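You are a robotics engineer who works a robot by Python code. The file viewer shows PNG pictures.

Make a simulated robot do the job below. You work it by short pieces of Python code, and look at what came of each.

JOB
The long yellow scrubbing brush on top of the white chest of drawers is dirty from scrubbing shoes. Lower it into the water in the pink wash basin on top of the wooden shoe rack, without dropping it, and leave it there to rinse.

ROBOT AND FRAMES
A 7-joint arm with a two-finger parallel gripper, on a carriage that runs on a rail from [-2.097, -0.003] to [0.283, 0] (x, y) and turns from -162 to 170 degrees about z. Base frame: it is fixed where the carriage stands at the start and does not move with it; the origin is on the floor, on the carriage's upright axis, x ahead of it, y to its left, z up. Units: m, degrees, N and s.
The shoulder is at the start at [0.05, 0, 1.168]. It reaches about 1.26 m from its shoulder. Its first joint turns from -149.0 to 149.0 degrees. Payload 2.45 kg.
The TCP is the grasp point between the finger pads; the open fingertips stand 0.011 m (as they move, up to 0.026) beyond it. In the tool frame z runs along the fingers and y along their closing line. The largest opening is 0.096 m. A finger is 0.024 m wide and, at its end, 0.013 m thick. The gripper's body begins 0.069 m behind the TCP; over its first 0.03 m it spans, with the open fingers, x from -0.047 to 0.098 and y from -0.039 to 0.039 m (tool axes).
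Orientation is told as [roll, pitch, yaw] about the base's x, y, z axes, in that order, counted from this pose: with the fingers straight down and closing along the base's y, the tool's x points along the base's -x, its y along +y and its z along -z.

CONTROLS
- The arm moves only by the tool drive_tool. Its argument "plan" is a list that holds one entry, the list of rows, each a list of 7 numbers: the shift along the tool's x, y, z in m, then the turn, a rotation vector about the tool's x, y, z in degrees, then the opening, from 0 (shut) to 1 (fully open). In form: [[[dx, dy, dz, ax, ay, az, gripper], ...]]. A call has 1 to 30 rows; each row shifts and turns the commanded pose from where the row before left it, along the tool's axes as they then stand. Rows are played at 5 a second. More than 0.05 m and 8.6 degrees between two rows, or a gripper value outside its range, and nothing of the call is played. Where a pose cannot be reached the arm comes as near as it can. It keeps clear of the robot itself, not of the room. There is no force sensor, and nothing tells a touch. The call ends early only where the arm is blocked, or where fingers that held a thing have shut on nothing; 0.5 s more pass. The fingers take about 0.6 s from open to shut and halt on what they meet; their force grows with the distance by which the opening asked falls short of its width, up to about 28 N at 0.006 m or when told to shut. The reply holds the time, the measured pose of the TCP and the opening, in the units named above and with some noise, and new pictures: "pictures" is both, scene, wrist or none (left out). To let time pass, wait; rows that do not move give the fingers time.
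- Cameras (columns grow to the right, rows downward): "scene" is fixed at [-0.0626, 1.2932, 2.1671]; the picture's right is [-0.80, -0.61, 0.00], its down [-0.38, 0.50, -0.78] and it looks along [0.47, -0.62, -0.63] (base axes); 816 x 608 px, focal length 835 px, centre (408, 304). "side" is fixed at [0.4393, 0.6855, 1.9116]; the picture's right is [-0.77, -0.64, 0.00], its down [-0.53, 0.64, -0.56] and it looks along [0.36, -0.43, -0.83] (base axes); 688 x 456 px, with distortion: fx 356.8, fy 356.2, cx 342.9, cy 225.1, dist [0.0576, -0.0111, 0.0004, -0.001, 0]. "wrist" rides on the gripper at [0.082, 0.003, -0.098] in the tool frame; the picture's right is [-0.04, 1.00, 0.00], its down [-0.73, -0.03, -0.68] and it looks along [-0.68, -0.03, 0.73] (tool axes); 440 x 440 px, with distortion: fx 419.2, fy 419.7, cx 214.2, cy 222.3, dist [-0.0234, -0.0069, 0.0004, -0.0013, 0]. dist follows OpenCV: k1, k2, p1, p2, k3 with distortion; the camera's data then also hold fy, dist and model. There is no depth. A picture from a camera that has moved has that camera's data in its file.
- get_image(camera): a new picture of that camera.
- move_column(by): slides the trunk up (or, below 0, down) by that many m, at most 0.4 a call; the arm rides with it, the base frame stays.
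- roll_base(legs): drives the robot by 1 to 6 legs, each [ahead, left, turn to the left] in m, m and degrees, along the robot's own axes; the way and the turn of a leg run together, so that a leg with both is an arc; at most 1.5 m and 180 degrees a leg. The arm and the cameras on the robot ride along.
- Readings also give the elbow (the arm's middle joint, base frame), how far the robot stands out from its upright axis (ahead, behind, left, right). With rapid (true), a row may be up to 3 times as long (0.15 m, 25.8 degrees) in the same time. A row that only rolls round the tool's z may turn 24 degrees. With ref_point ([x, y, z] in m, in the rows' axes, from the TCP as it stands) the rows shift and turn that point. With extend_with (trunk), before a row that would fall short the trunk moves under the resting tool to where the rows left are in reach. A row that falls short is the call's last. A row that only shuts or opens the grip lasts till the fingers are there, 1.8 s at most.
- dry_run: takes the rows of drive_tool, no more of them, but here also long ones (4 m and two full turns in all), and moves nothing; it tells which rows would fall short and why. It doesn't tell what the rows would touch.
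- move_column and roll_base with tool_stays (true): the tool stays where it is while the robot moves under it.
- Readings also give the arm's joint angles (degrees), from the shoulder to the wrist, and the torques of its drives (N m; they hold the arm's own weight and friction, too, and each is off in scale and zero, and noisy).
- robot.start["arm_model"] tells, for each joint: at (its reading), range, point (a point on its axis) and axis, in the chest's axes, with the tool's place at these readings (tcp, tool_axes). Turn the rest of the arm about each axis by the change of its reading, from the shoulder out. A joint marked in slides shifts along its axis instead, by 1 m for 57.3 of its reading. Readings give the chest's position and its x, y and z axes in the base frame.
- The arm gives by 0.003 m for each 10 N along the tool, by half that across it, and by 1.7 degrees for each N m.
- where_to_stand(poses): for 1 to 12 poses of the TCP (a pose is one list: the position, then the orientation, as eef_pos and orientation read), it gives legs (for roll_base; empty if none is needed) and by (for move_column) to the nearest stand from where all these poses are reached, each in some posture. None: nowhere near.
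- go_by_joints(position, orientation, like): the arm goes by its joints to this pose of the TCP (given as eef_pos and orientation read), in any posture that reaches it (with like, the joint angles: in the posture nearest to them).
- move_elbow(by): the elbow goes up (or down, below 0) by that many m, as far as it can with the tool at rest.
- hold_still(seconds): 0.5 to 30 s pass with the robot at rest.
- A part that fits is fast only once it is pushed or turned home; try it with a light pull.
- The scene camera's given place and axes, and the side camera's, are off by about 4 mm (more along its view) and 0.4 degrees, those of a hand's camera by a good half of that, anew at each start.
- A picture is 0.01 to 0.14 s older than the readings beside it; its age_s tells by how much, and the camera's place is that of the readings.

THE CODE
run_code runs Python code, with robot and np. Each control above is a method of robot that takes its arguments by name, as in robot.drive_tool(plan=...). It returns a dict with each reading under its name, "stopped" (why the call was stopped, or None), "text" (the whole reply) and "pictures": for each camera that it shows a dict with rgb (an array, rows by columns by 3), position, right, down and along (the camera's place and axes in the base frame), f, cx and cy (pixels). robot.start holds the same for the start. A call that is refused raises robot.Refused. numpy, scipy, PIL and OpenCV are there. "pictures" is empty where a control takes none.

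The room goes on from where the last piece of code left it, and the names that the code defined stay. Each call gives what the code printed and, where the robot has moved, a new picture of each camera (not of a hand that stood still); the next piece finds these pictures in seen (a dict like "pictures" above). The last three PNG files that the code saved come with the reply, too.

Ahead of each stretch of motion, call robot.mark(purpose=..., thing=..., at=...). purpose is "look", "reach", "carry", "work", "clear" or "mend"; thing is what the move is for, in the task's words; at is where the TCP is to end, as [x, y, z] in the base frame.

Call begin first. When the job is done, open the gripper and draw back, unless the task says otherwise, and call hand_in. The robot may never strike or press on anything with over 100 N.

Request:
begin()

```text
The code runs in /workdir/runs/start0.
clock: 0.0
eef_pos: [0.6898, -0.3233, 1.2967]
orientation: [-0.3, -0.7, 0.0]
opening: 0.0961
joint angles: [26.8, 115.8, 10.2, 8.9, 0.0, -115.2, -26.8]
joint torques: [1.4, 27.95, 16.64, 10.71, 0.17, -0.19, -0.06]
elbow: [0.6064, -0.2815, 1.4689]
trunk travel left (down, up): [-0.673, 0.037]
robot x, y, heading: [-0.0014, 0.0025, 0.0]
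stands out: [0.738, 2.308, 0.3, 0.392]
chest position: [-0.0006, 0.0005, 1.1679]
chest axes: [[1.0, 0.0, 0.0], [0.0, 1.0, 0.0], [0.0, 0.0, 1.0]]
at 0 s; pictures: scene, wrist, side
```

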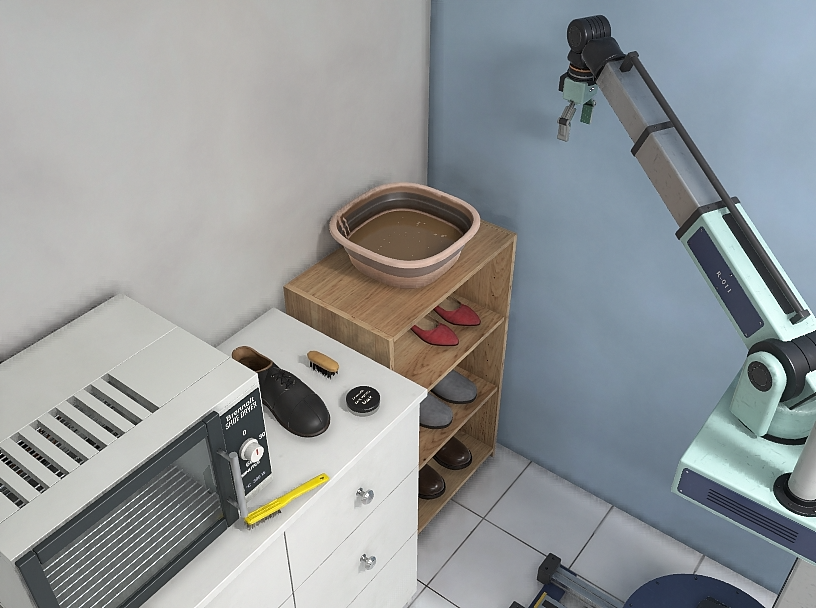

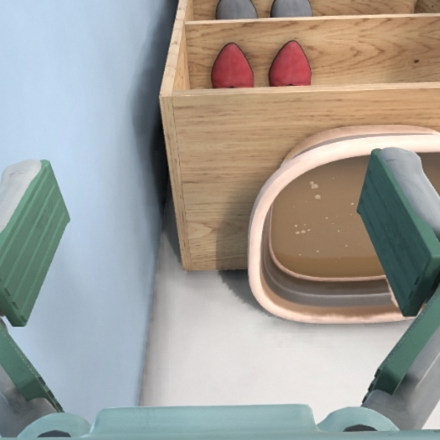

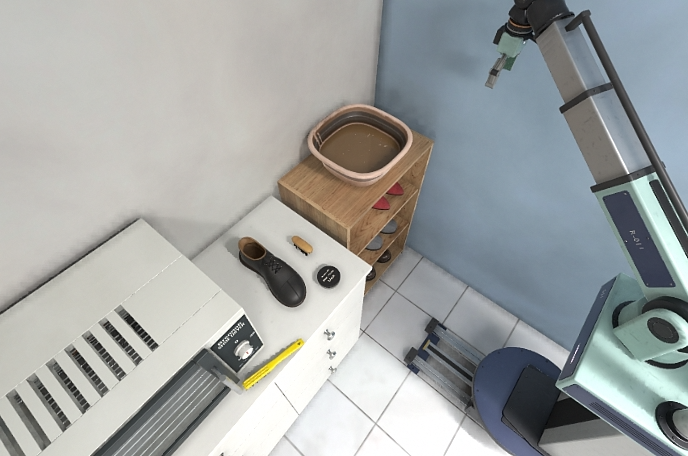

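```python
import cv2, json
from PIL import Image
s=robot.start
print(s.keys())
print(s['arm_model'])
P=s['pictures']
for k,v in P.items():
    print(k,{a:b for a,b in v.items() if a!='rgb'})
def crop(pic,x0,y0,x1,y1,sc,name):
    im=Image.fromarray(np.asarray(pic['rgb']).astype(np.uint8)).crop((x0,y0,x1,y1)).resize(((x1-x0)*sc,(y1-y0)*sc),Image.BICUBIC)
    im.save(name)
crop(P['scene'],210,430,350,550,7,'a.png')
crop(P['side'],200,310,320,410,8,'b.png')
crop(P['scene'],310,165,500,305,5,'c.png')
```

```text
dict_keys(['stopped', 'text', 'clock', 'eef_pos', 'orientation', 'opening', 'joint angles', 'joint torques', 'elbow', 'trunk travel left (down, up)', 'robot x, y, heading', 'stands out', 'chest position', 'chest axes', 'pictures', 'arm_model'])
{'at': [26.77, 115.83, 10.18, 8.94, -0.03, -115.16, -26.79], 'range': [[-147.0, 147.0], [38.0, 138.0], [0.0, 17.0], [0.0, 17.0], [-164.0, 164.0], [-115.0, 115.0], [-172.0, 172.0]], 'point': [[0.05, 0.0, -0.13], [0.05, 0.0, 0.0], [0.466, -0.2099, 0.2255], [0.6075, -0.2813, 0.3022], [0.6075, -0.2813, 0.3022], [0.6879, -0.3218, 0.3458], [0.6885, -0.3222, 0.2808]], 'axis': [[0.0, 0.0, -1.0], [-0.4504, -0.8928, 0.0], [0.8036, -0.4054, 0.4357], [0.8036, -0.4054, 0.4357], [0.8036, -0.4054, 0.4357], [-0.4507, -0.8927, 0.0005], [0.0101, -0.0057, -0.9999]], 'slides': [False, False, True, True, False, False, False], 'tcp': [0.6901, -0.323, 0.1292], 'tool_axes': [[-0.9999, 0.0, -0.0101], [0.0, 1.0, -0.0057], [0.0101, -0.0057, -0.9999]]}
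scene {'position': array([-0.0626,  1.2932,  2.1671]), 'right': array([-0.7958, -0.6055,  0.    ]), 'down': array([-0.3792,  0.4984, -0.7796]), 'along': array([ 0.4721, -0.6205, -0.6262]), 'f': 835.2, 'cx': 408.0, 'cy': 304.0, 'age_s': 0.048}
wrist {'position': array([ 0.605 , -0.3188,  1.3935]), 'right': array([ 0.0405,  0.9992, -0.0062]), 'down': array([ 0.7272, -0.0252,  0.686 ]), 'along': array([ 0.6852, -0.0323, -0.7276]), 'f': 419.2, 'cx': 214.2, 'cy': 222.3, 'fy': 419.7, 'dist': array([-0.0234, -0.0069,  0.0004, -0.0013,  0.    ]), 'model': 'radial', 'age_s': 0.042}
side {'position': array([0.4393, 0.6855, 1.9116]), 'right': array([-0.7698, -0.6383,  0.    ]), 'down': array([-0.5279,  0.6367, -0.5621]), 'along': array([ 0.3588, -0.4327, -0.8271]), 'f': 356.8, 'cx': 342.9, 'cy': 225.1, 'fy': 356.2, 'dist': array([ 0.0576, -0.0111,  0.0004, -0.001 ,  0.    ]), 'model': 'radial', 'age_s': 0.083}
at 0 s; pictures: a.png, b.png, c.png
```

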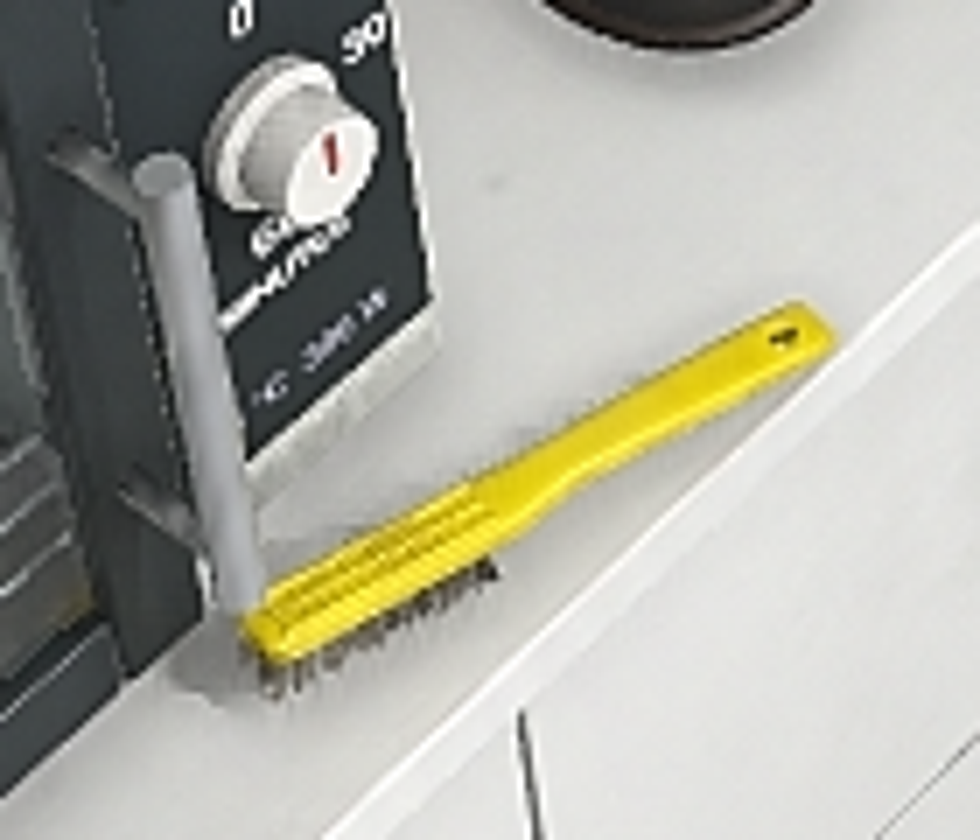

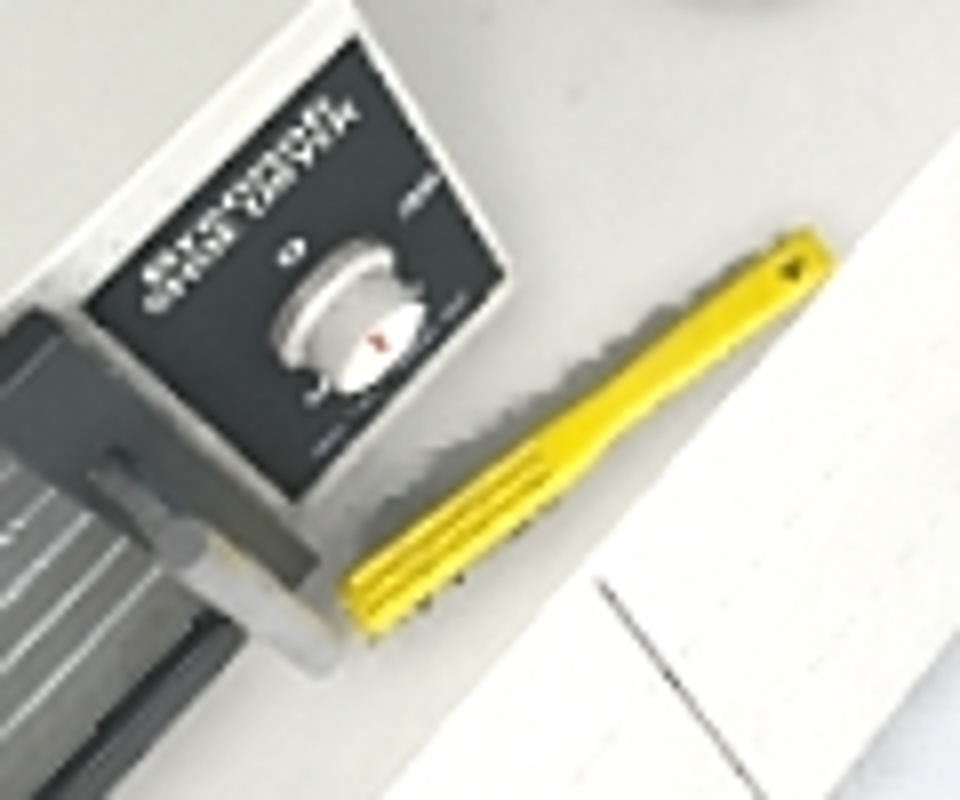

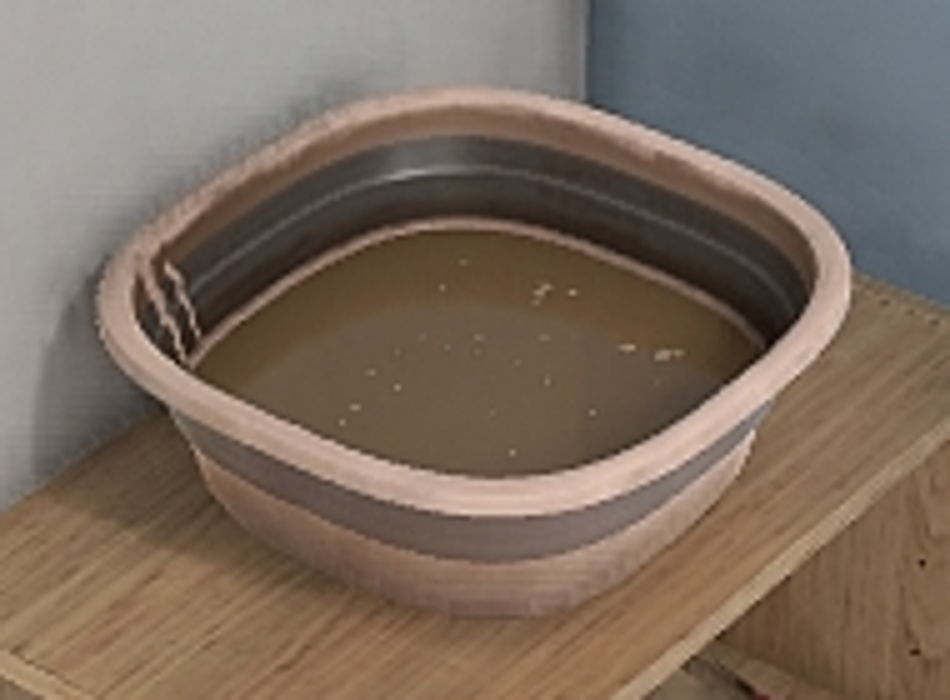

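```python
from scipy.spatial.transform import Rotation as Rot
np.set_printoptions(precision=4,suppress=True)
def camR(p):
    M=np.array([p['right'],p['down'],p['along']]).T
    U,_,Vt=np.linalg.svd(M); return U@Vt
def K(p): return np.array([[p['f'],0,p['cx']],[0,p.get('fy',p['f']),p['cy']],[0,0,1.]])
def D(p): return np.array(p.get('dist',np.zeros(5)),float)
def ray(p,uv):
    n=cv2.undistortPoints(np.array([[uv]],float),K(p),D(p))[0,0]
    d=camR(p)@np.array([n[0],n[1],1.]); return np.array(p['position'],float),d/np.linalg.norm(d)
def proj(p,X):
    X=np.atleast_2d(np.array(X,float))
    Xc=(X-np.array(p['position']))@camR(p)
    return cv2.projectPoints(Xc,np.zeros(3),np.zeros(3),K(p),D(p))[0][:,0]
def tri(*obs):
    A=np.zeros((3,3));b=np.zeros(3);rs=[]
    for p,uv in obs:
        o,d=ray(p,uv);M=np.eye(3)-np.outer(d,d);A+=M;b+=M@o;rs.append((o,M))
    X=np.linalg.solve(A,b)
    return X,[round(float(np.linalg.norm(M@(X-o))),4) for o,M in rs]
def onz(p,uv,z):
    o,d=ray(p,uv);return o+d*(z-o[2])/d[2]
sc,sd,wr=P['scene'],P['side'],P['wrist']
A=lambda x,y:(210+x/7-.5,430+y/7-.5)
B=lambda x,y:(200+x/8-.5,310+y/8-.5)
for n,a,b in [('hole',A(783,337),B(794,268)),('headend',A(258,635),B(355,612)),('tailend',A(820,318),B(822,246)),('knobmark',A(331,155),B(378,343)),('handletop',A(162,175),B(182,541)),('panel br',A(432,298),B(505,272)),('panel bl',A(247,465),B(294,501)),('gap',A(521,711),B(599,579))]:
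    print(n,*tri((sc,a),(sd,b)))
for n,a,b in [('chest corner front',(427,390),(371,267)),('chest back',(275,307),(272,195)),('rack near front',(393,338),(349,229)),('rack near back',(284,286),(278,181)),('rack far front',(517,234),(434,141)),('dryer top front right',(258,374),(243,309)),('dryer top back',(122,294),(141,218))]:
    print(n,*tri((sc,a),(sd,b)))
print(tri((sc,(517,234)),(sd,(434,141)),(wr,(160,93))))
crop(P['side'],295,90,445,240,6,'b.png')
crop(P['wrist'],140,60,440,340,3,'a.png')
```

```text
hole [0.7339 0.5328 0.8471] [0.0002, 0.0002]
headend [0.761  0.7092 0.8751] [0.0001, 0.0001]
tailend [0.7318 0.52   0.8448] [0.0001, 0.0001]
knobmark [0.7715 0.6517 1.0074] [0.0005, 0.0005]
handletop [0.7461 0.7218 1.0813] [0.0003, 0.0003]
panel br [0.8012 0.6028 0.8824] [0.0007, 0.0007]
panel bl [0.7816 0.6952 0.9192] [0.0068, 0.0068]
gap [0.7255 0.6507 0.8069] [0.0028, 0.0028]
chest corner front [0.7249 0.1893 0.8279] [0.0014, 0.0014]
chest back [1.2044 0.188  0.8354] [0.0019, 0.0019]
rack near front [0.8564 0.1463 0.8852] [0.002, 0.002]
rack near back [1.2129 0.141  0.8696] [0.0013, 0.0013]
rack far front [ 0.8807 -0.4563  0.8442] [0.0008, 0.0008]
dryer top front right [0.7974 0.6003 1.1474] [0.0001, 0.0001]
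dryer top back [1.181  0.5999 1.1473] [0.0035, 0.0035]
(array([ 0.8548, -0.4035,  0.8872]), [0.0041, 0.008, 0.004])
at 0 s; pictures: b.png, a.png
```

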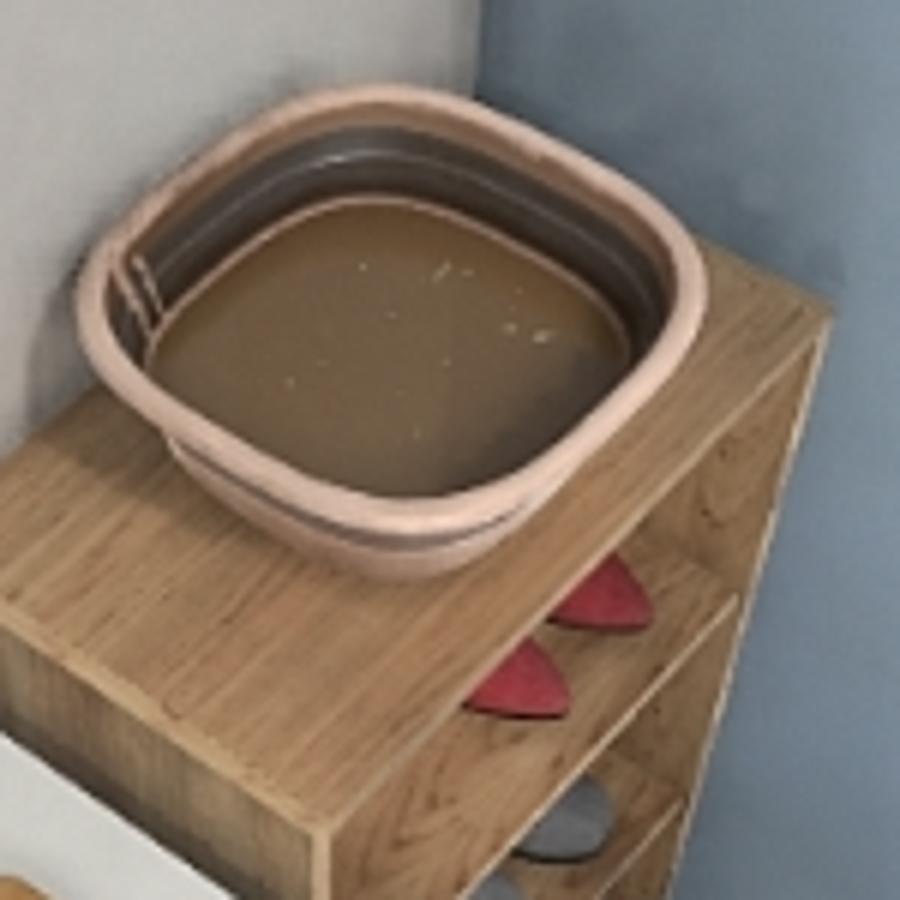

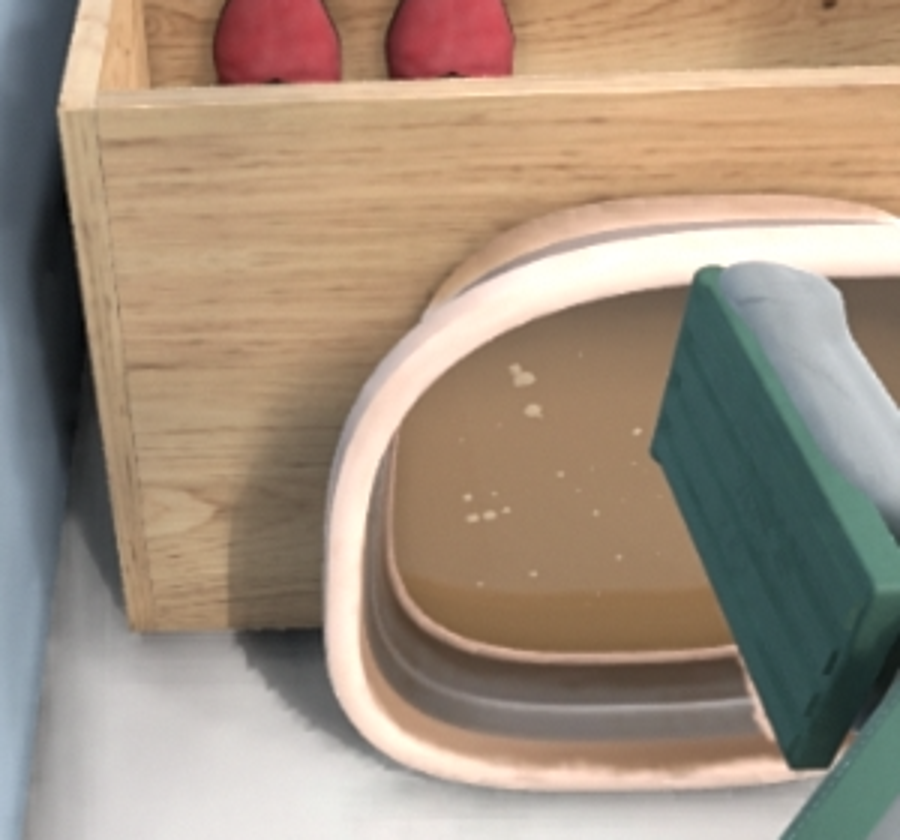

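```python
Cs=lambda x,y:(310+x/5-.5,165+y/5-.5)
Cd=lambda x,y:(295+x/6-.5,90+y/6-.5)
Cw=lambda x,y:(140+x/3-.5,60+y/3-.5)
for a,b,c in [((666,356),(542,336),(522,376)),((628,348),(510,328),(533,411)),((572,293),(468,273),(467,497)),((443,288),(362,266),(533,574))]:
    print(tri((sc,Cs(*a)),(sd,Cd(*b)),(wr,Cw(*c))))
print('rack corner',tri((sc,(517,234)),(sd,Cd(833,312)),(wr,Cw(60,103))))
def ortho(p,z,xr,yr,res=0.001):
    xs=np.arange(xr[1],xr[0],-res);ys=np.arange(yr[1],yr[0],-res)
    X,Y=np.meshgrid(xs,ys,indexing='ij')
    pts=np.stack([X,Y,np.full_like(X,z)],-1).reshape(-1,3)
    uv=proj(p,pts).reshape(len(xs),len(ys),2).astype(np.float32)
    im=cv2.remap(np.asarray(p['rgb']).astype(np.uint8),uv[...,0],uv[...,1],cv2.INTER_CUBIC).copy()
    for x in np.arange(np.ceil(xr[0]*20)/20,xr[1],.05):
        r=int(round((xr[1]-x)/res));cv2.line(im,(0,r),(im.shape[1],r),(0,150,255),1);cv2.putText(im,'%.2f'%x,(0,r-2),0,.35,(255,0,0),1)
    for y in np.arange(np.ceil(yr[0]*20)/20,yr[1],.05):
        c=int(round((yr[1]-y)/res));cv2.line(im,(c,0),(c,im.shape[0]),(0,150,255),1);cv2.putText(im,'%.2f'%y,(c,10),0,.35,(255,0,0),1)
    return im
for z,n in [(1.0,'a.png'),(0.935,'b.png'),(0.885,'c.png')]:
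    Image.fromarray(np.hstack([ortho(p,z,(.82,1.3),(-.42,.1)) for p in (sc,sd,wr)])).save(n)
```

```text
(array([ 0.964 , -0.2023,  0.9456]), [0.0046, 0.0065, 0.0021])
(array([ 0.9837, -0.195 ,  0.9464]), [0.0047, 0.0063, 0.0018])
(array([ 1.0376, -0.2202,  0.9456]), [0.004, 0.0048, 0.0011])
(array([ 1.0942, -0.1807,  0.9465]), [0.0038, 0.005, 0.0013])
rack corner (array([ 0.8567, -0.4045,  0.8846]), [0.0038, 0.0072, 0.0035])
at 0 s; pictures: a.png, b.png, c.png
```

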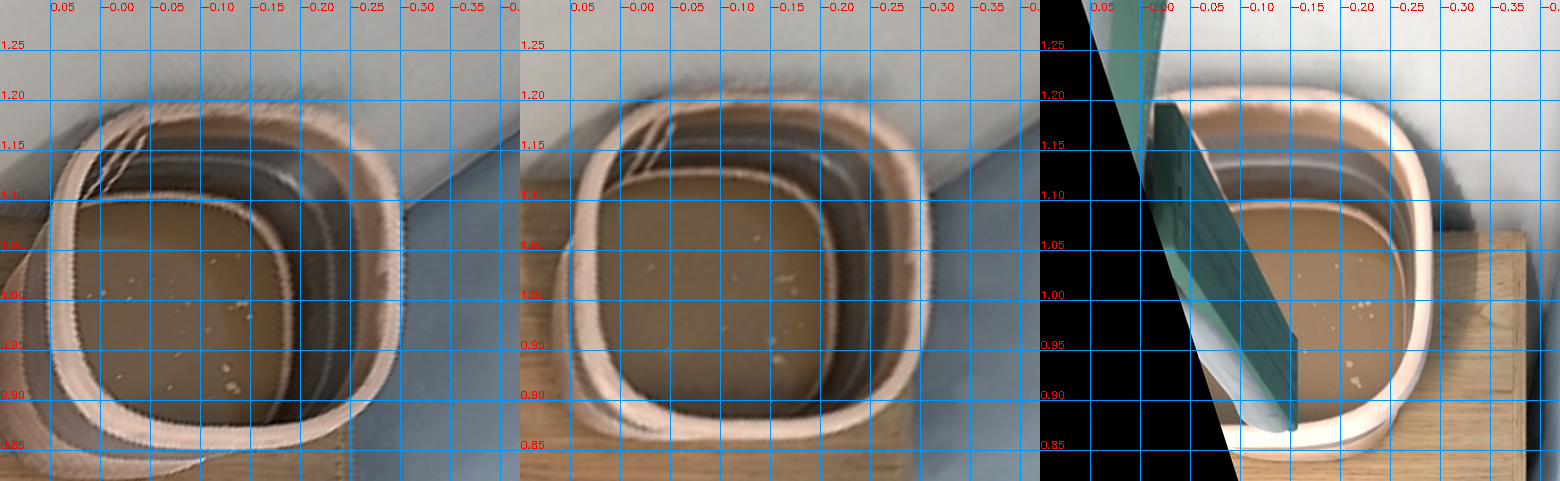

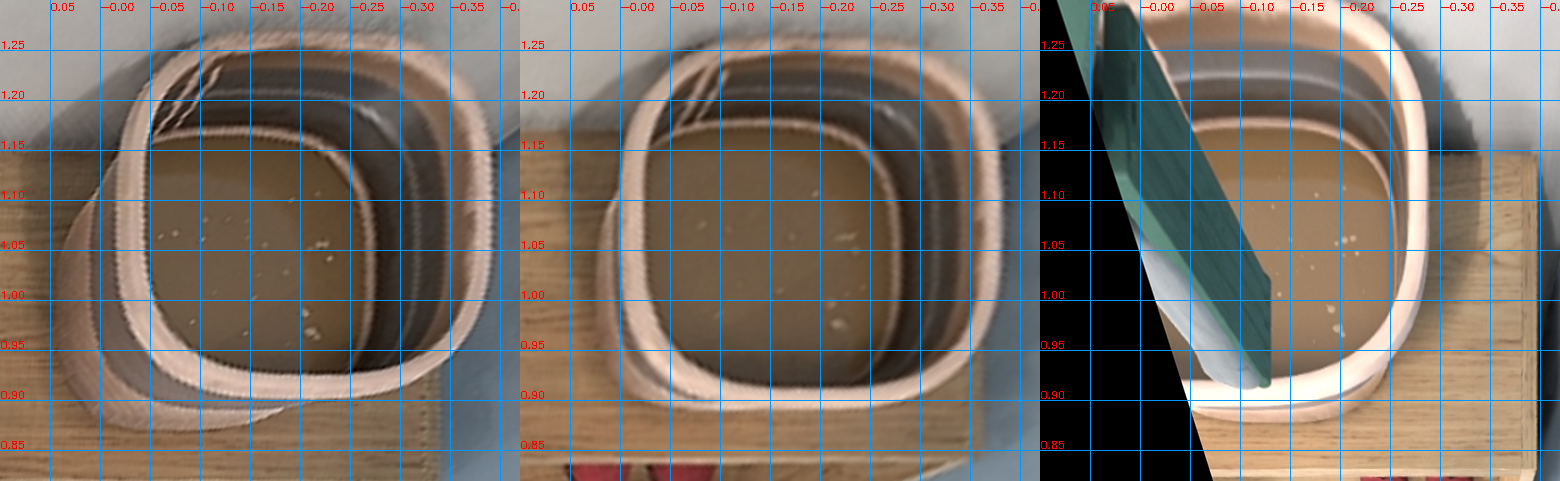

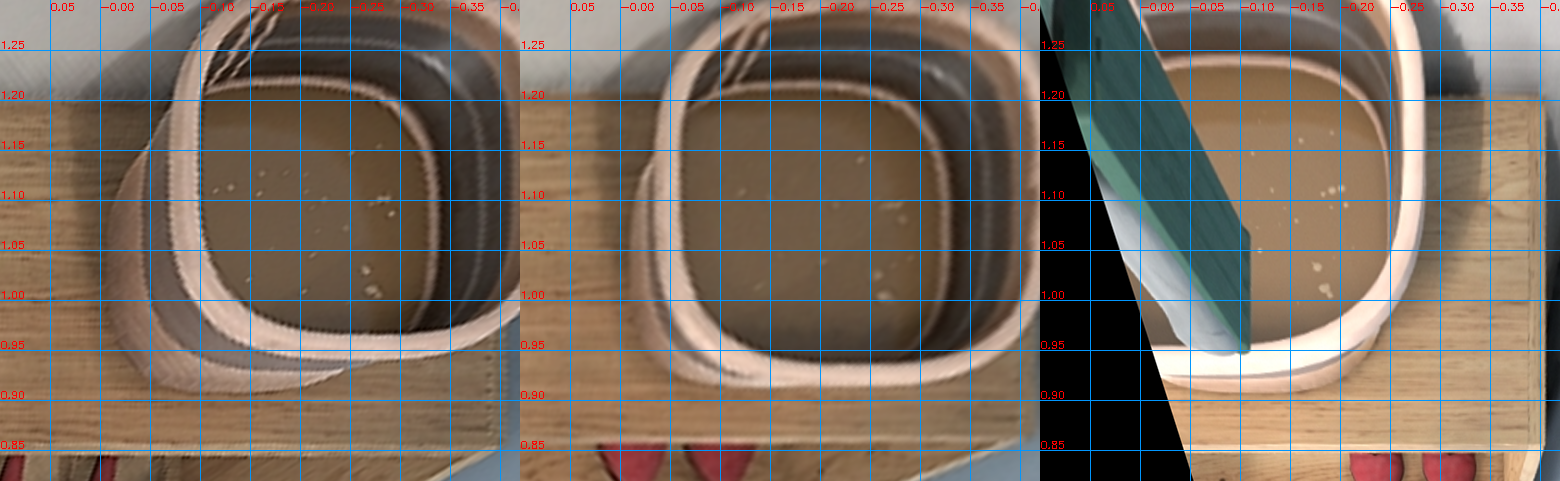

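```python
R0=np.diag([-1.,1,-1])
def Rof(o): return Rot.from_euler('xyz',o,degrees=True).as_matrix()@R0
def oof(R): return Rot.from_matrix(R@R0.T).as_euler('xyz',degrees=True)
def overlay(p,box,scl,pts,name,lines=()):
    x0,y0,x1,y1=box
    im=np.array(Image.fromarray(np.asarray(p['rgb']).astype(np.uint8)).crop(box).resize(((x1-x0)*scl,(y1-y0)*scl),Image.BICUBIC))
    f=lambda X:tuple(int(round(v)) for v in (proj(p,X)[0]+.5-[x0,y0])*scl)
    for X in pts: cv2.circle(im,f(X),3,(255,0,0),-1)
    for a,b in lines: cv2.line(im,f(a),f(b),(255,0,255),1)
    if name: Image.fromarray(im).save(name)
    return im
p0=np.array(s['eef_pos']);Rs=Rof(s['orientation'])
T=lambda v:p0+Rs@np.array(v)
pts=[T([0,0,0]),T([0,.048,.011]),T([0,-.048,.011]),T([.082,0,-.098]),T([0,0,-.217])]
c=[T([x,y,-.069]) for x,y in [(-.047,-.039),(.098,-.039),(.098,.039),(-.047,.039)]]
L=[(c[i],c[(i+1)%4]) for i in range(4)]
overlay(sc,(530,0,660,155),6,pts,'a.png',L)
overlay(sd,(465,0,585,100),8,pts,'b.png',L)
Image.fromarray(np.hstack([ortho(p,.85,(.65,.9),(.42,.78),.0005) for p in (sc,sd)])).save('c.png')
```

```text
at 0 s; pictures: a.png, b.png, c.png
```

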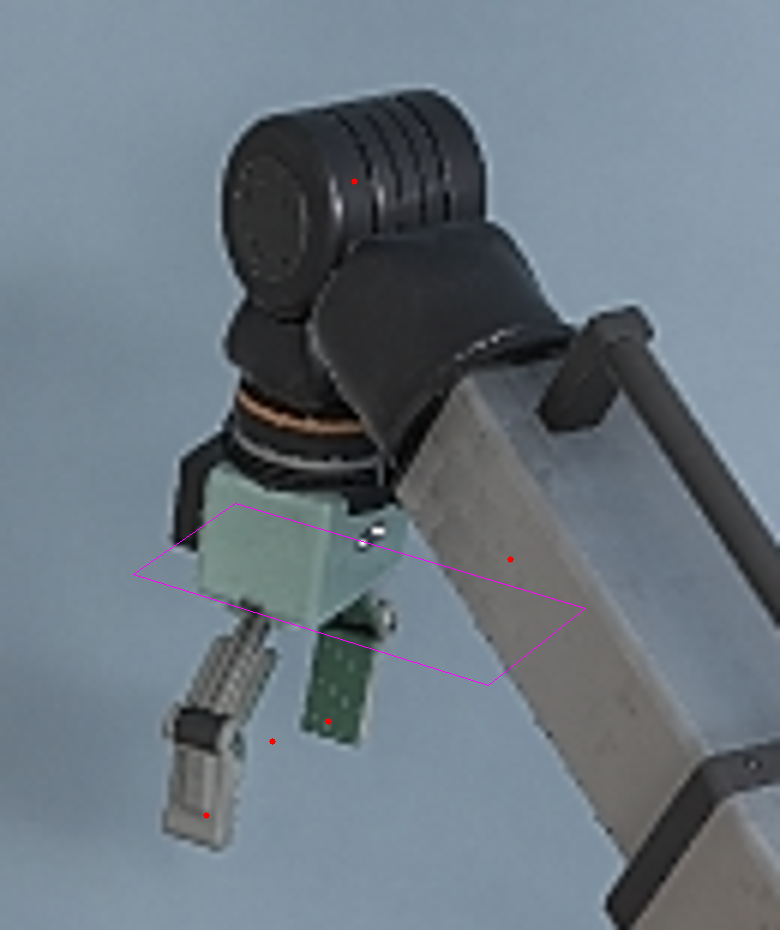

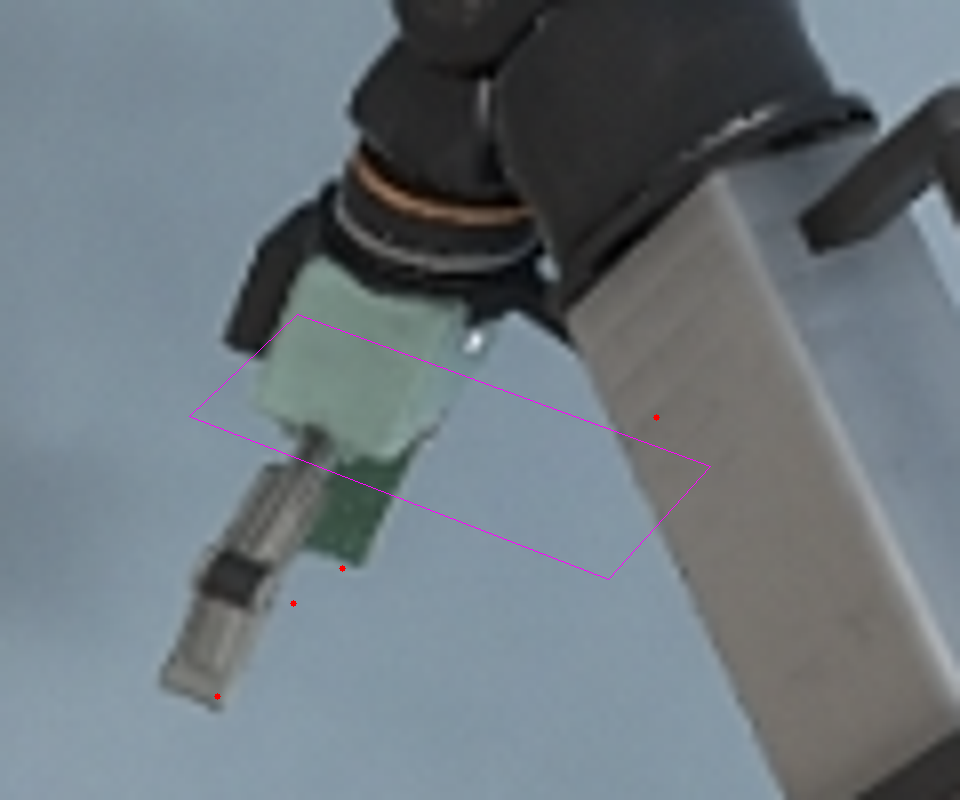

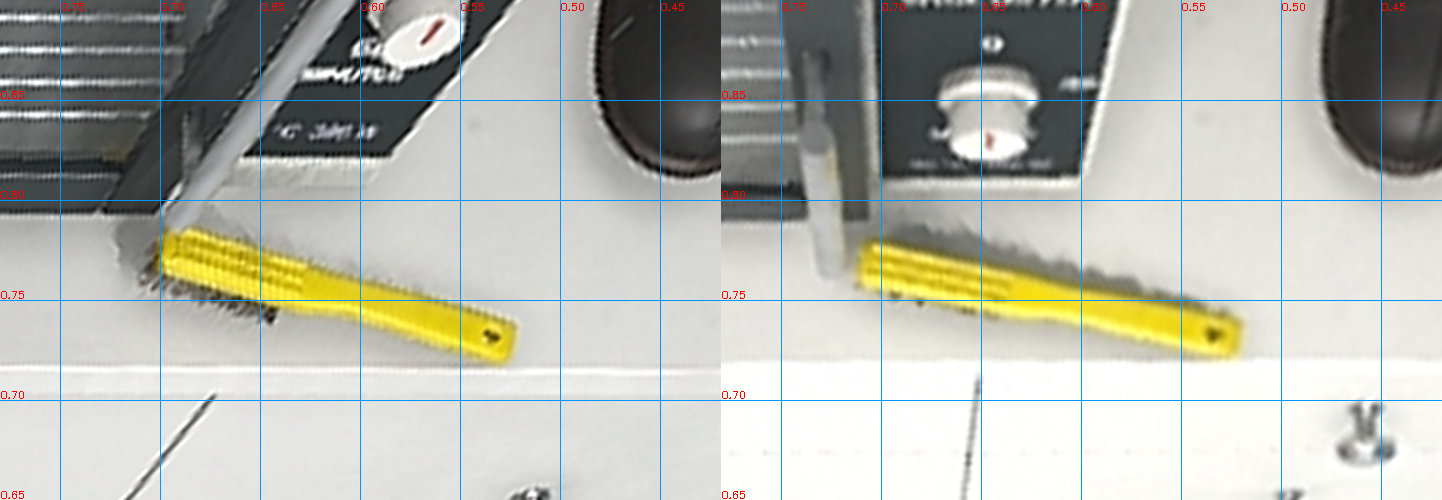

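```python
from scipy.spatial.transform import Slerp
def toolR(yaw,lean):
    # lean>0: wrist leans toward tool +x (camera side)
    return Rof([0,0,yaw])@Rot.from_euler('y',-lean,degrees=True).as_matrix()
def bez(cps,t):
    c=[np.array(x,float) for x in cps]
    while len(c)>1: c=[(1-t)*a+t*b for a,b in zip(c,c[1:])]
    return c[0]
def prof(n,a=.25,b=.3):
    t=(np.arange(n)+.5)/n
    v=np.minimum(1,np.minimum(t/a,(1-t)/b)); v=np.sin(v*np.pi/2)
    return np.cumsum(v)/v.sum()
def path(cps,Ra,Rb,ga,gb,n,r0=0,r1=1,a=.25,b=.3):
    ts=np.linspace(0,1,400);X=np.array([bez(cps,t) for t in ts])
    l=np.r_[0,np.cumsum(np.linalg.norm(np.diff(X,axis=0),axis=1))];l/=l[-1]
    sl=Slerp([0,1],Rot.from_matrix([Ra,Rb]));out=[]
    for u in prof(n,a,b):
        w=float(np.clip((u-r0)/(r1-r0),0,1))
        out.append((bez(cps,np.interp(u,l,ts)),sl(w).as_matrix(),ga+(gb-ga)*min(u,1)))
    return out
def rows(p,R,poses):
    out=[]
    for q,Q,g in poses:
        out.append([float(v) for v in (*(R.T@(q-p)),*Rot.from_matrix(R.T@Q).as_rotvec(degrees=True),np.clip(g,0,1))]);p,R=q,Q
    return out
cp,cR=p0.copy(),Rs.copy()
Rg=toolR(81.2,9);print(Rg)
pre=np.array([.732,.53,.965])
poses=path([cp,[.70,.15,1.13],[.722,.47,1.06],pre],cR,Rg,1,.55,26)
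rw=rows(cp,cR,poses);print(np.linalg.norm(np.array(rw)[:,:3],axis=1).max(),np.linalg.norm(np.array(rw)[:,3:6],axis=1).max())
print(robot.dry_run(plan=[rw])['text'])
later=[(pre,Rg,.5),(np.array([.742,.585,.85]),Rg,.5),(np.array([.73,.5,1.08]),Rg,.5),(np.array([1.02,-.135,1.08]),toolR(45,7),.5),(np.array([1.02,-.135,.91]),toolR(45,7),.5)]
print(robot.dry_run(plan=[rows(cp,cR,later)])['text'])
def wcam(p,R):
    c=dict(wr);Rc=R@Rs.T@camR(wr);c.update(position=p+R@Rs.T@(wr['position']-p0),right=Rc[:,0],down=Rc[:,1],along=Rc[:,2]);return c
print(proj(wcam(pre,Rg),[[.7318,.52,.8448],[.7339,.5328,.8471],[.761,.7092,.8751]]))
```

```text
[[-0.1511 -0.9882  0.0239]
 [-0.9761  0.153   0.1546]
 [-0.1564  0.     -0.9877]]
0.04432650843767508 3.9176809333477958
every row is in reach
every row is in reach
[[208.1423  -1.0229]
 [209.2684  28.2084]
 [220.7949 270.6122]]
at 0 s; pictures: scene, wrist, side
```

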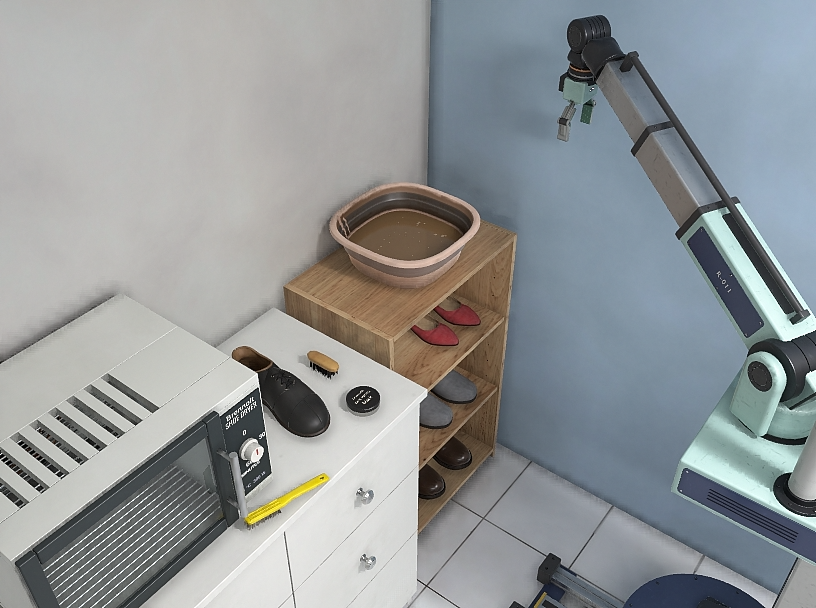

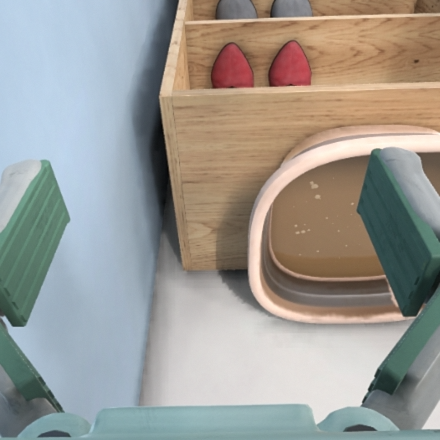

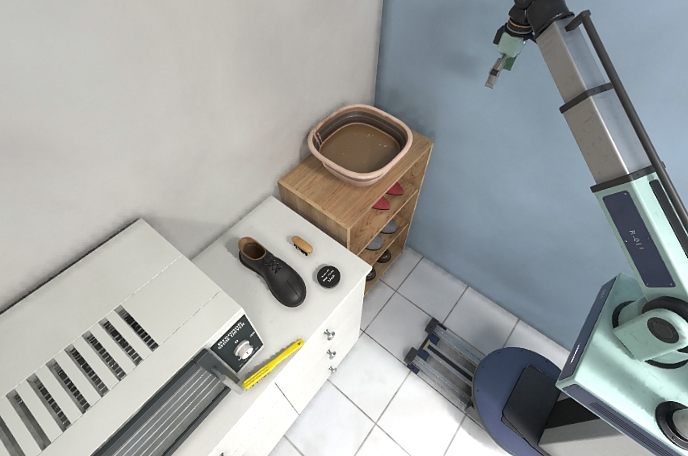

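```python
def run(poses,pictures='both'):
    global cp,cR
    r=robot.drive_tool(plan=[rows(cp,cR,poses)],pictures=pictures)
    cp,cR=poses[-1][0].copy(),poses[-1][1].copy()
    print(r['stopped']);print(r['text']);print('cmd',cp,oof(cR))
    return r
pre=np.array([.731,.522,.955])
robot.mark(purpose='reach',thing='long yellow scrubbing brush',at=[.742,.587,.85])
r1=run(path([cp,[.70,.15,1.13],[.722,.46,1.06],pre],cR,Rg,1,.55,25))
```

```text
None
clock: 6.0
eef_pos: [0.7303, 0.5201, 0.9559]
orientation: [0.1, -8.9, 81.1]
opening: 0.0519
joint angles: [-35.9, 90.1, 11.2, 10.2, 6.4, -83.8, -45.5]
joint torques: [0.78, 31.94, 0.06, -1.22, 0.31, 0.03, -0.08]
elbow: [0.6445, 0.4286, 1.1724]
joints allow a turn about the tool's z of: [210.0, -120.0]
trunk travel left (down, up): [-0.673, 0.037]
robot x, y, heading: [-0.0014, 0.0025, 0.0]
stands out: [0.779, 2.308, 0.557, 0.218]
chest position: [-0.0006, 0.0005, 1.1679]
chest axes: [[1.0, 0.0, 0.0], [0.0, 1.0, 0.0], [0.0, 0.0, 1.0]]
cmd [0.731 0.522 0.955] [ 0.  -9.  81.2]
at 6 s; pictures: scene, wrist, side
```

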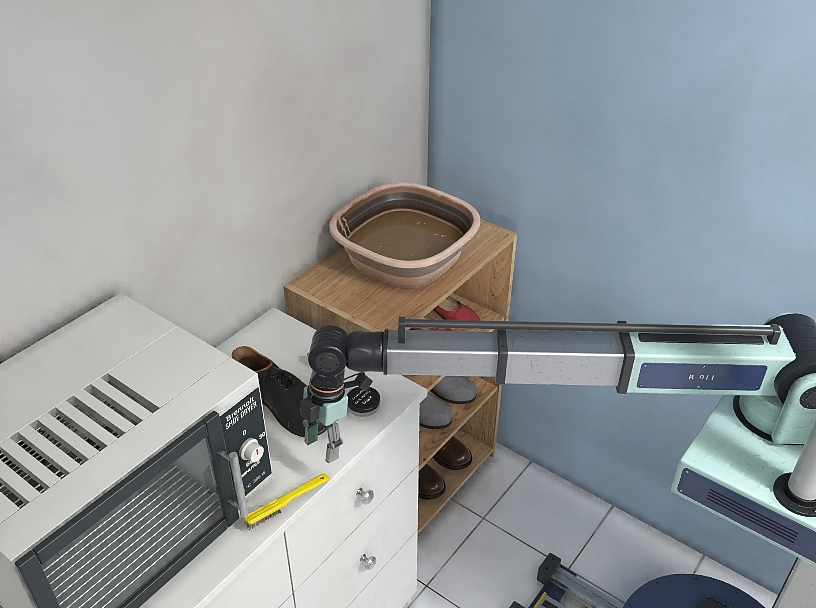

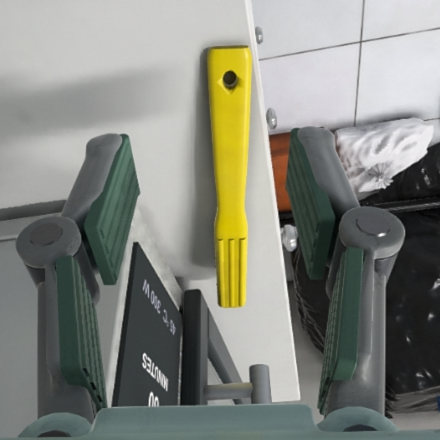

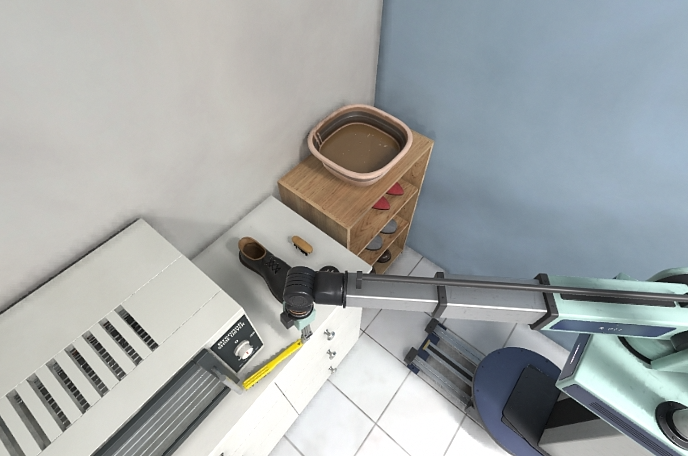

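```python
S1=dict(seen);w1=S1['wrist'];print({a:b for a,b in w1.items() if a!='rgb'})
print({a:b for a,b in r1['pictures']['wrist'].items() if a!='rgb'})
p1=np.array(r1['eef_pos']);R1=Rof(r1['orientation'])
T=lambda v:p1+R1@np.array(v)
crop(w1,110,30,330,420,4,'a.png')
pts=[T([x,y,.02]) for x in(-.012,.012) for y in (-.026,.026)]+[T([.082,.003,-.098]),T([0,0,-.217])]
c=[T([x,y,-.069]) for x,y in [(-.047,-.039),(.098,-.039),(.098,.039),(-.047,.039)]]
L=[(c[i],c[(i+1)%4]) for i in range(4)]
overlay(S1['scene'],(280,315,400,495),7,pts,'b.png',L)
for n,a,b,c in [('hole',A(783,337),B(794,268),(230,79)),('headend',A(258,635),B(355,612),(232,306)),('tailend',A(820,318),B(822,246),(228,48))]:
    print(n,*tri((sc,a),(sd,b),(w1,c)),'|',*tri((sc,a),(w1,c)),'|',*tri((sd,b),(w1,c)))
```

```text
{'position': array([0.71  , 0.4274, 1.0391]), 'right': array([-0.9808,  0.1953,  0.0064]), 'down': array([0.1261, 0.6072, 0.7844]), 'along': array([ 0.1494,  0.7701, -0.6202]), 'f': 419.2, 'cx': 214.2, 'cy': 222.3, 'fy': 419.7, 'dist': array([-0.0234, -0.0069,  0.0004, -0.0013,  0.    ]), 'model': 'radial', 'age_s': 0.047}
{'position': array([0.71  , 0.4274, 1.0391]), 'right': array([-0.9808,  0.1953,  0.0064]), 'down': array([0.1261, 0.6072, 0.7844]), 'along': array([ 0.1494,  0.7701, -0.6202]), 'f': 419.2, 'cx': 214.2, 'cy': 222.3, 'fy': 419.7, 'dist': array([-0.0234, -0.0069,  0.0004, -0.0013,  0.    ]), 'model': 'radial', 'age_s': 0.047}
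hole [0.726  0.5387 0.8633] [0.0031, 0.0048, 0.0026] | [0.7244 0.5413 0.8619] [0.0007, 0.0007] | [0.725  0.5358 0.8712] [0.002, 0.002]
headend [0.7536 0.7125 0.8905] [0.0036, 0.0045, 0.0021] | [0.7522 0.716  0.8902] [0.0005, 0.0005] | [0.7531 0.7087 0.8947] [0.0017, 0.0017]
tailend [0.7245 0.5255 0.8595] [0.0027, 0.0044, 0.0025] | [0.7229 0.5277 0.8582] [0.0007, 0.0007] | [0.7236 0.5231 0.8673] [0.0021, 0.0021]
at 6 s; pictures: a.png, b.png
```

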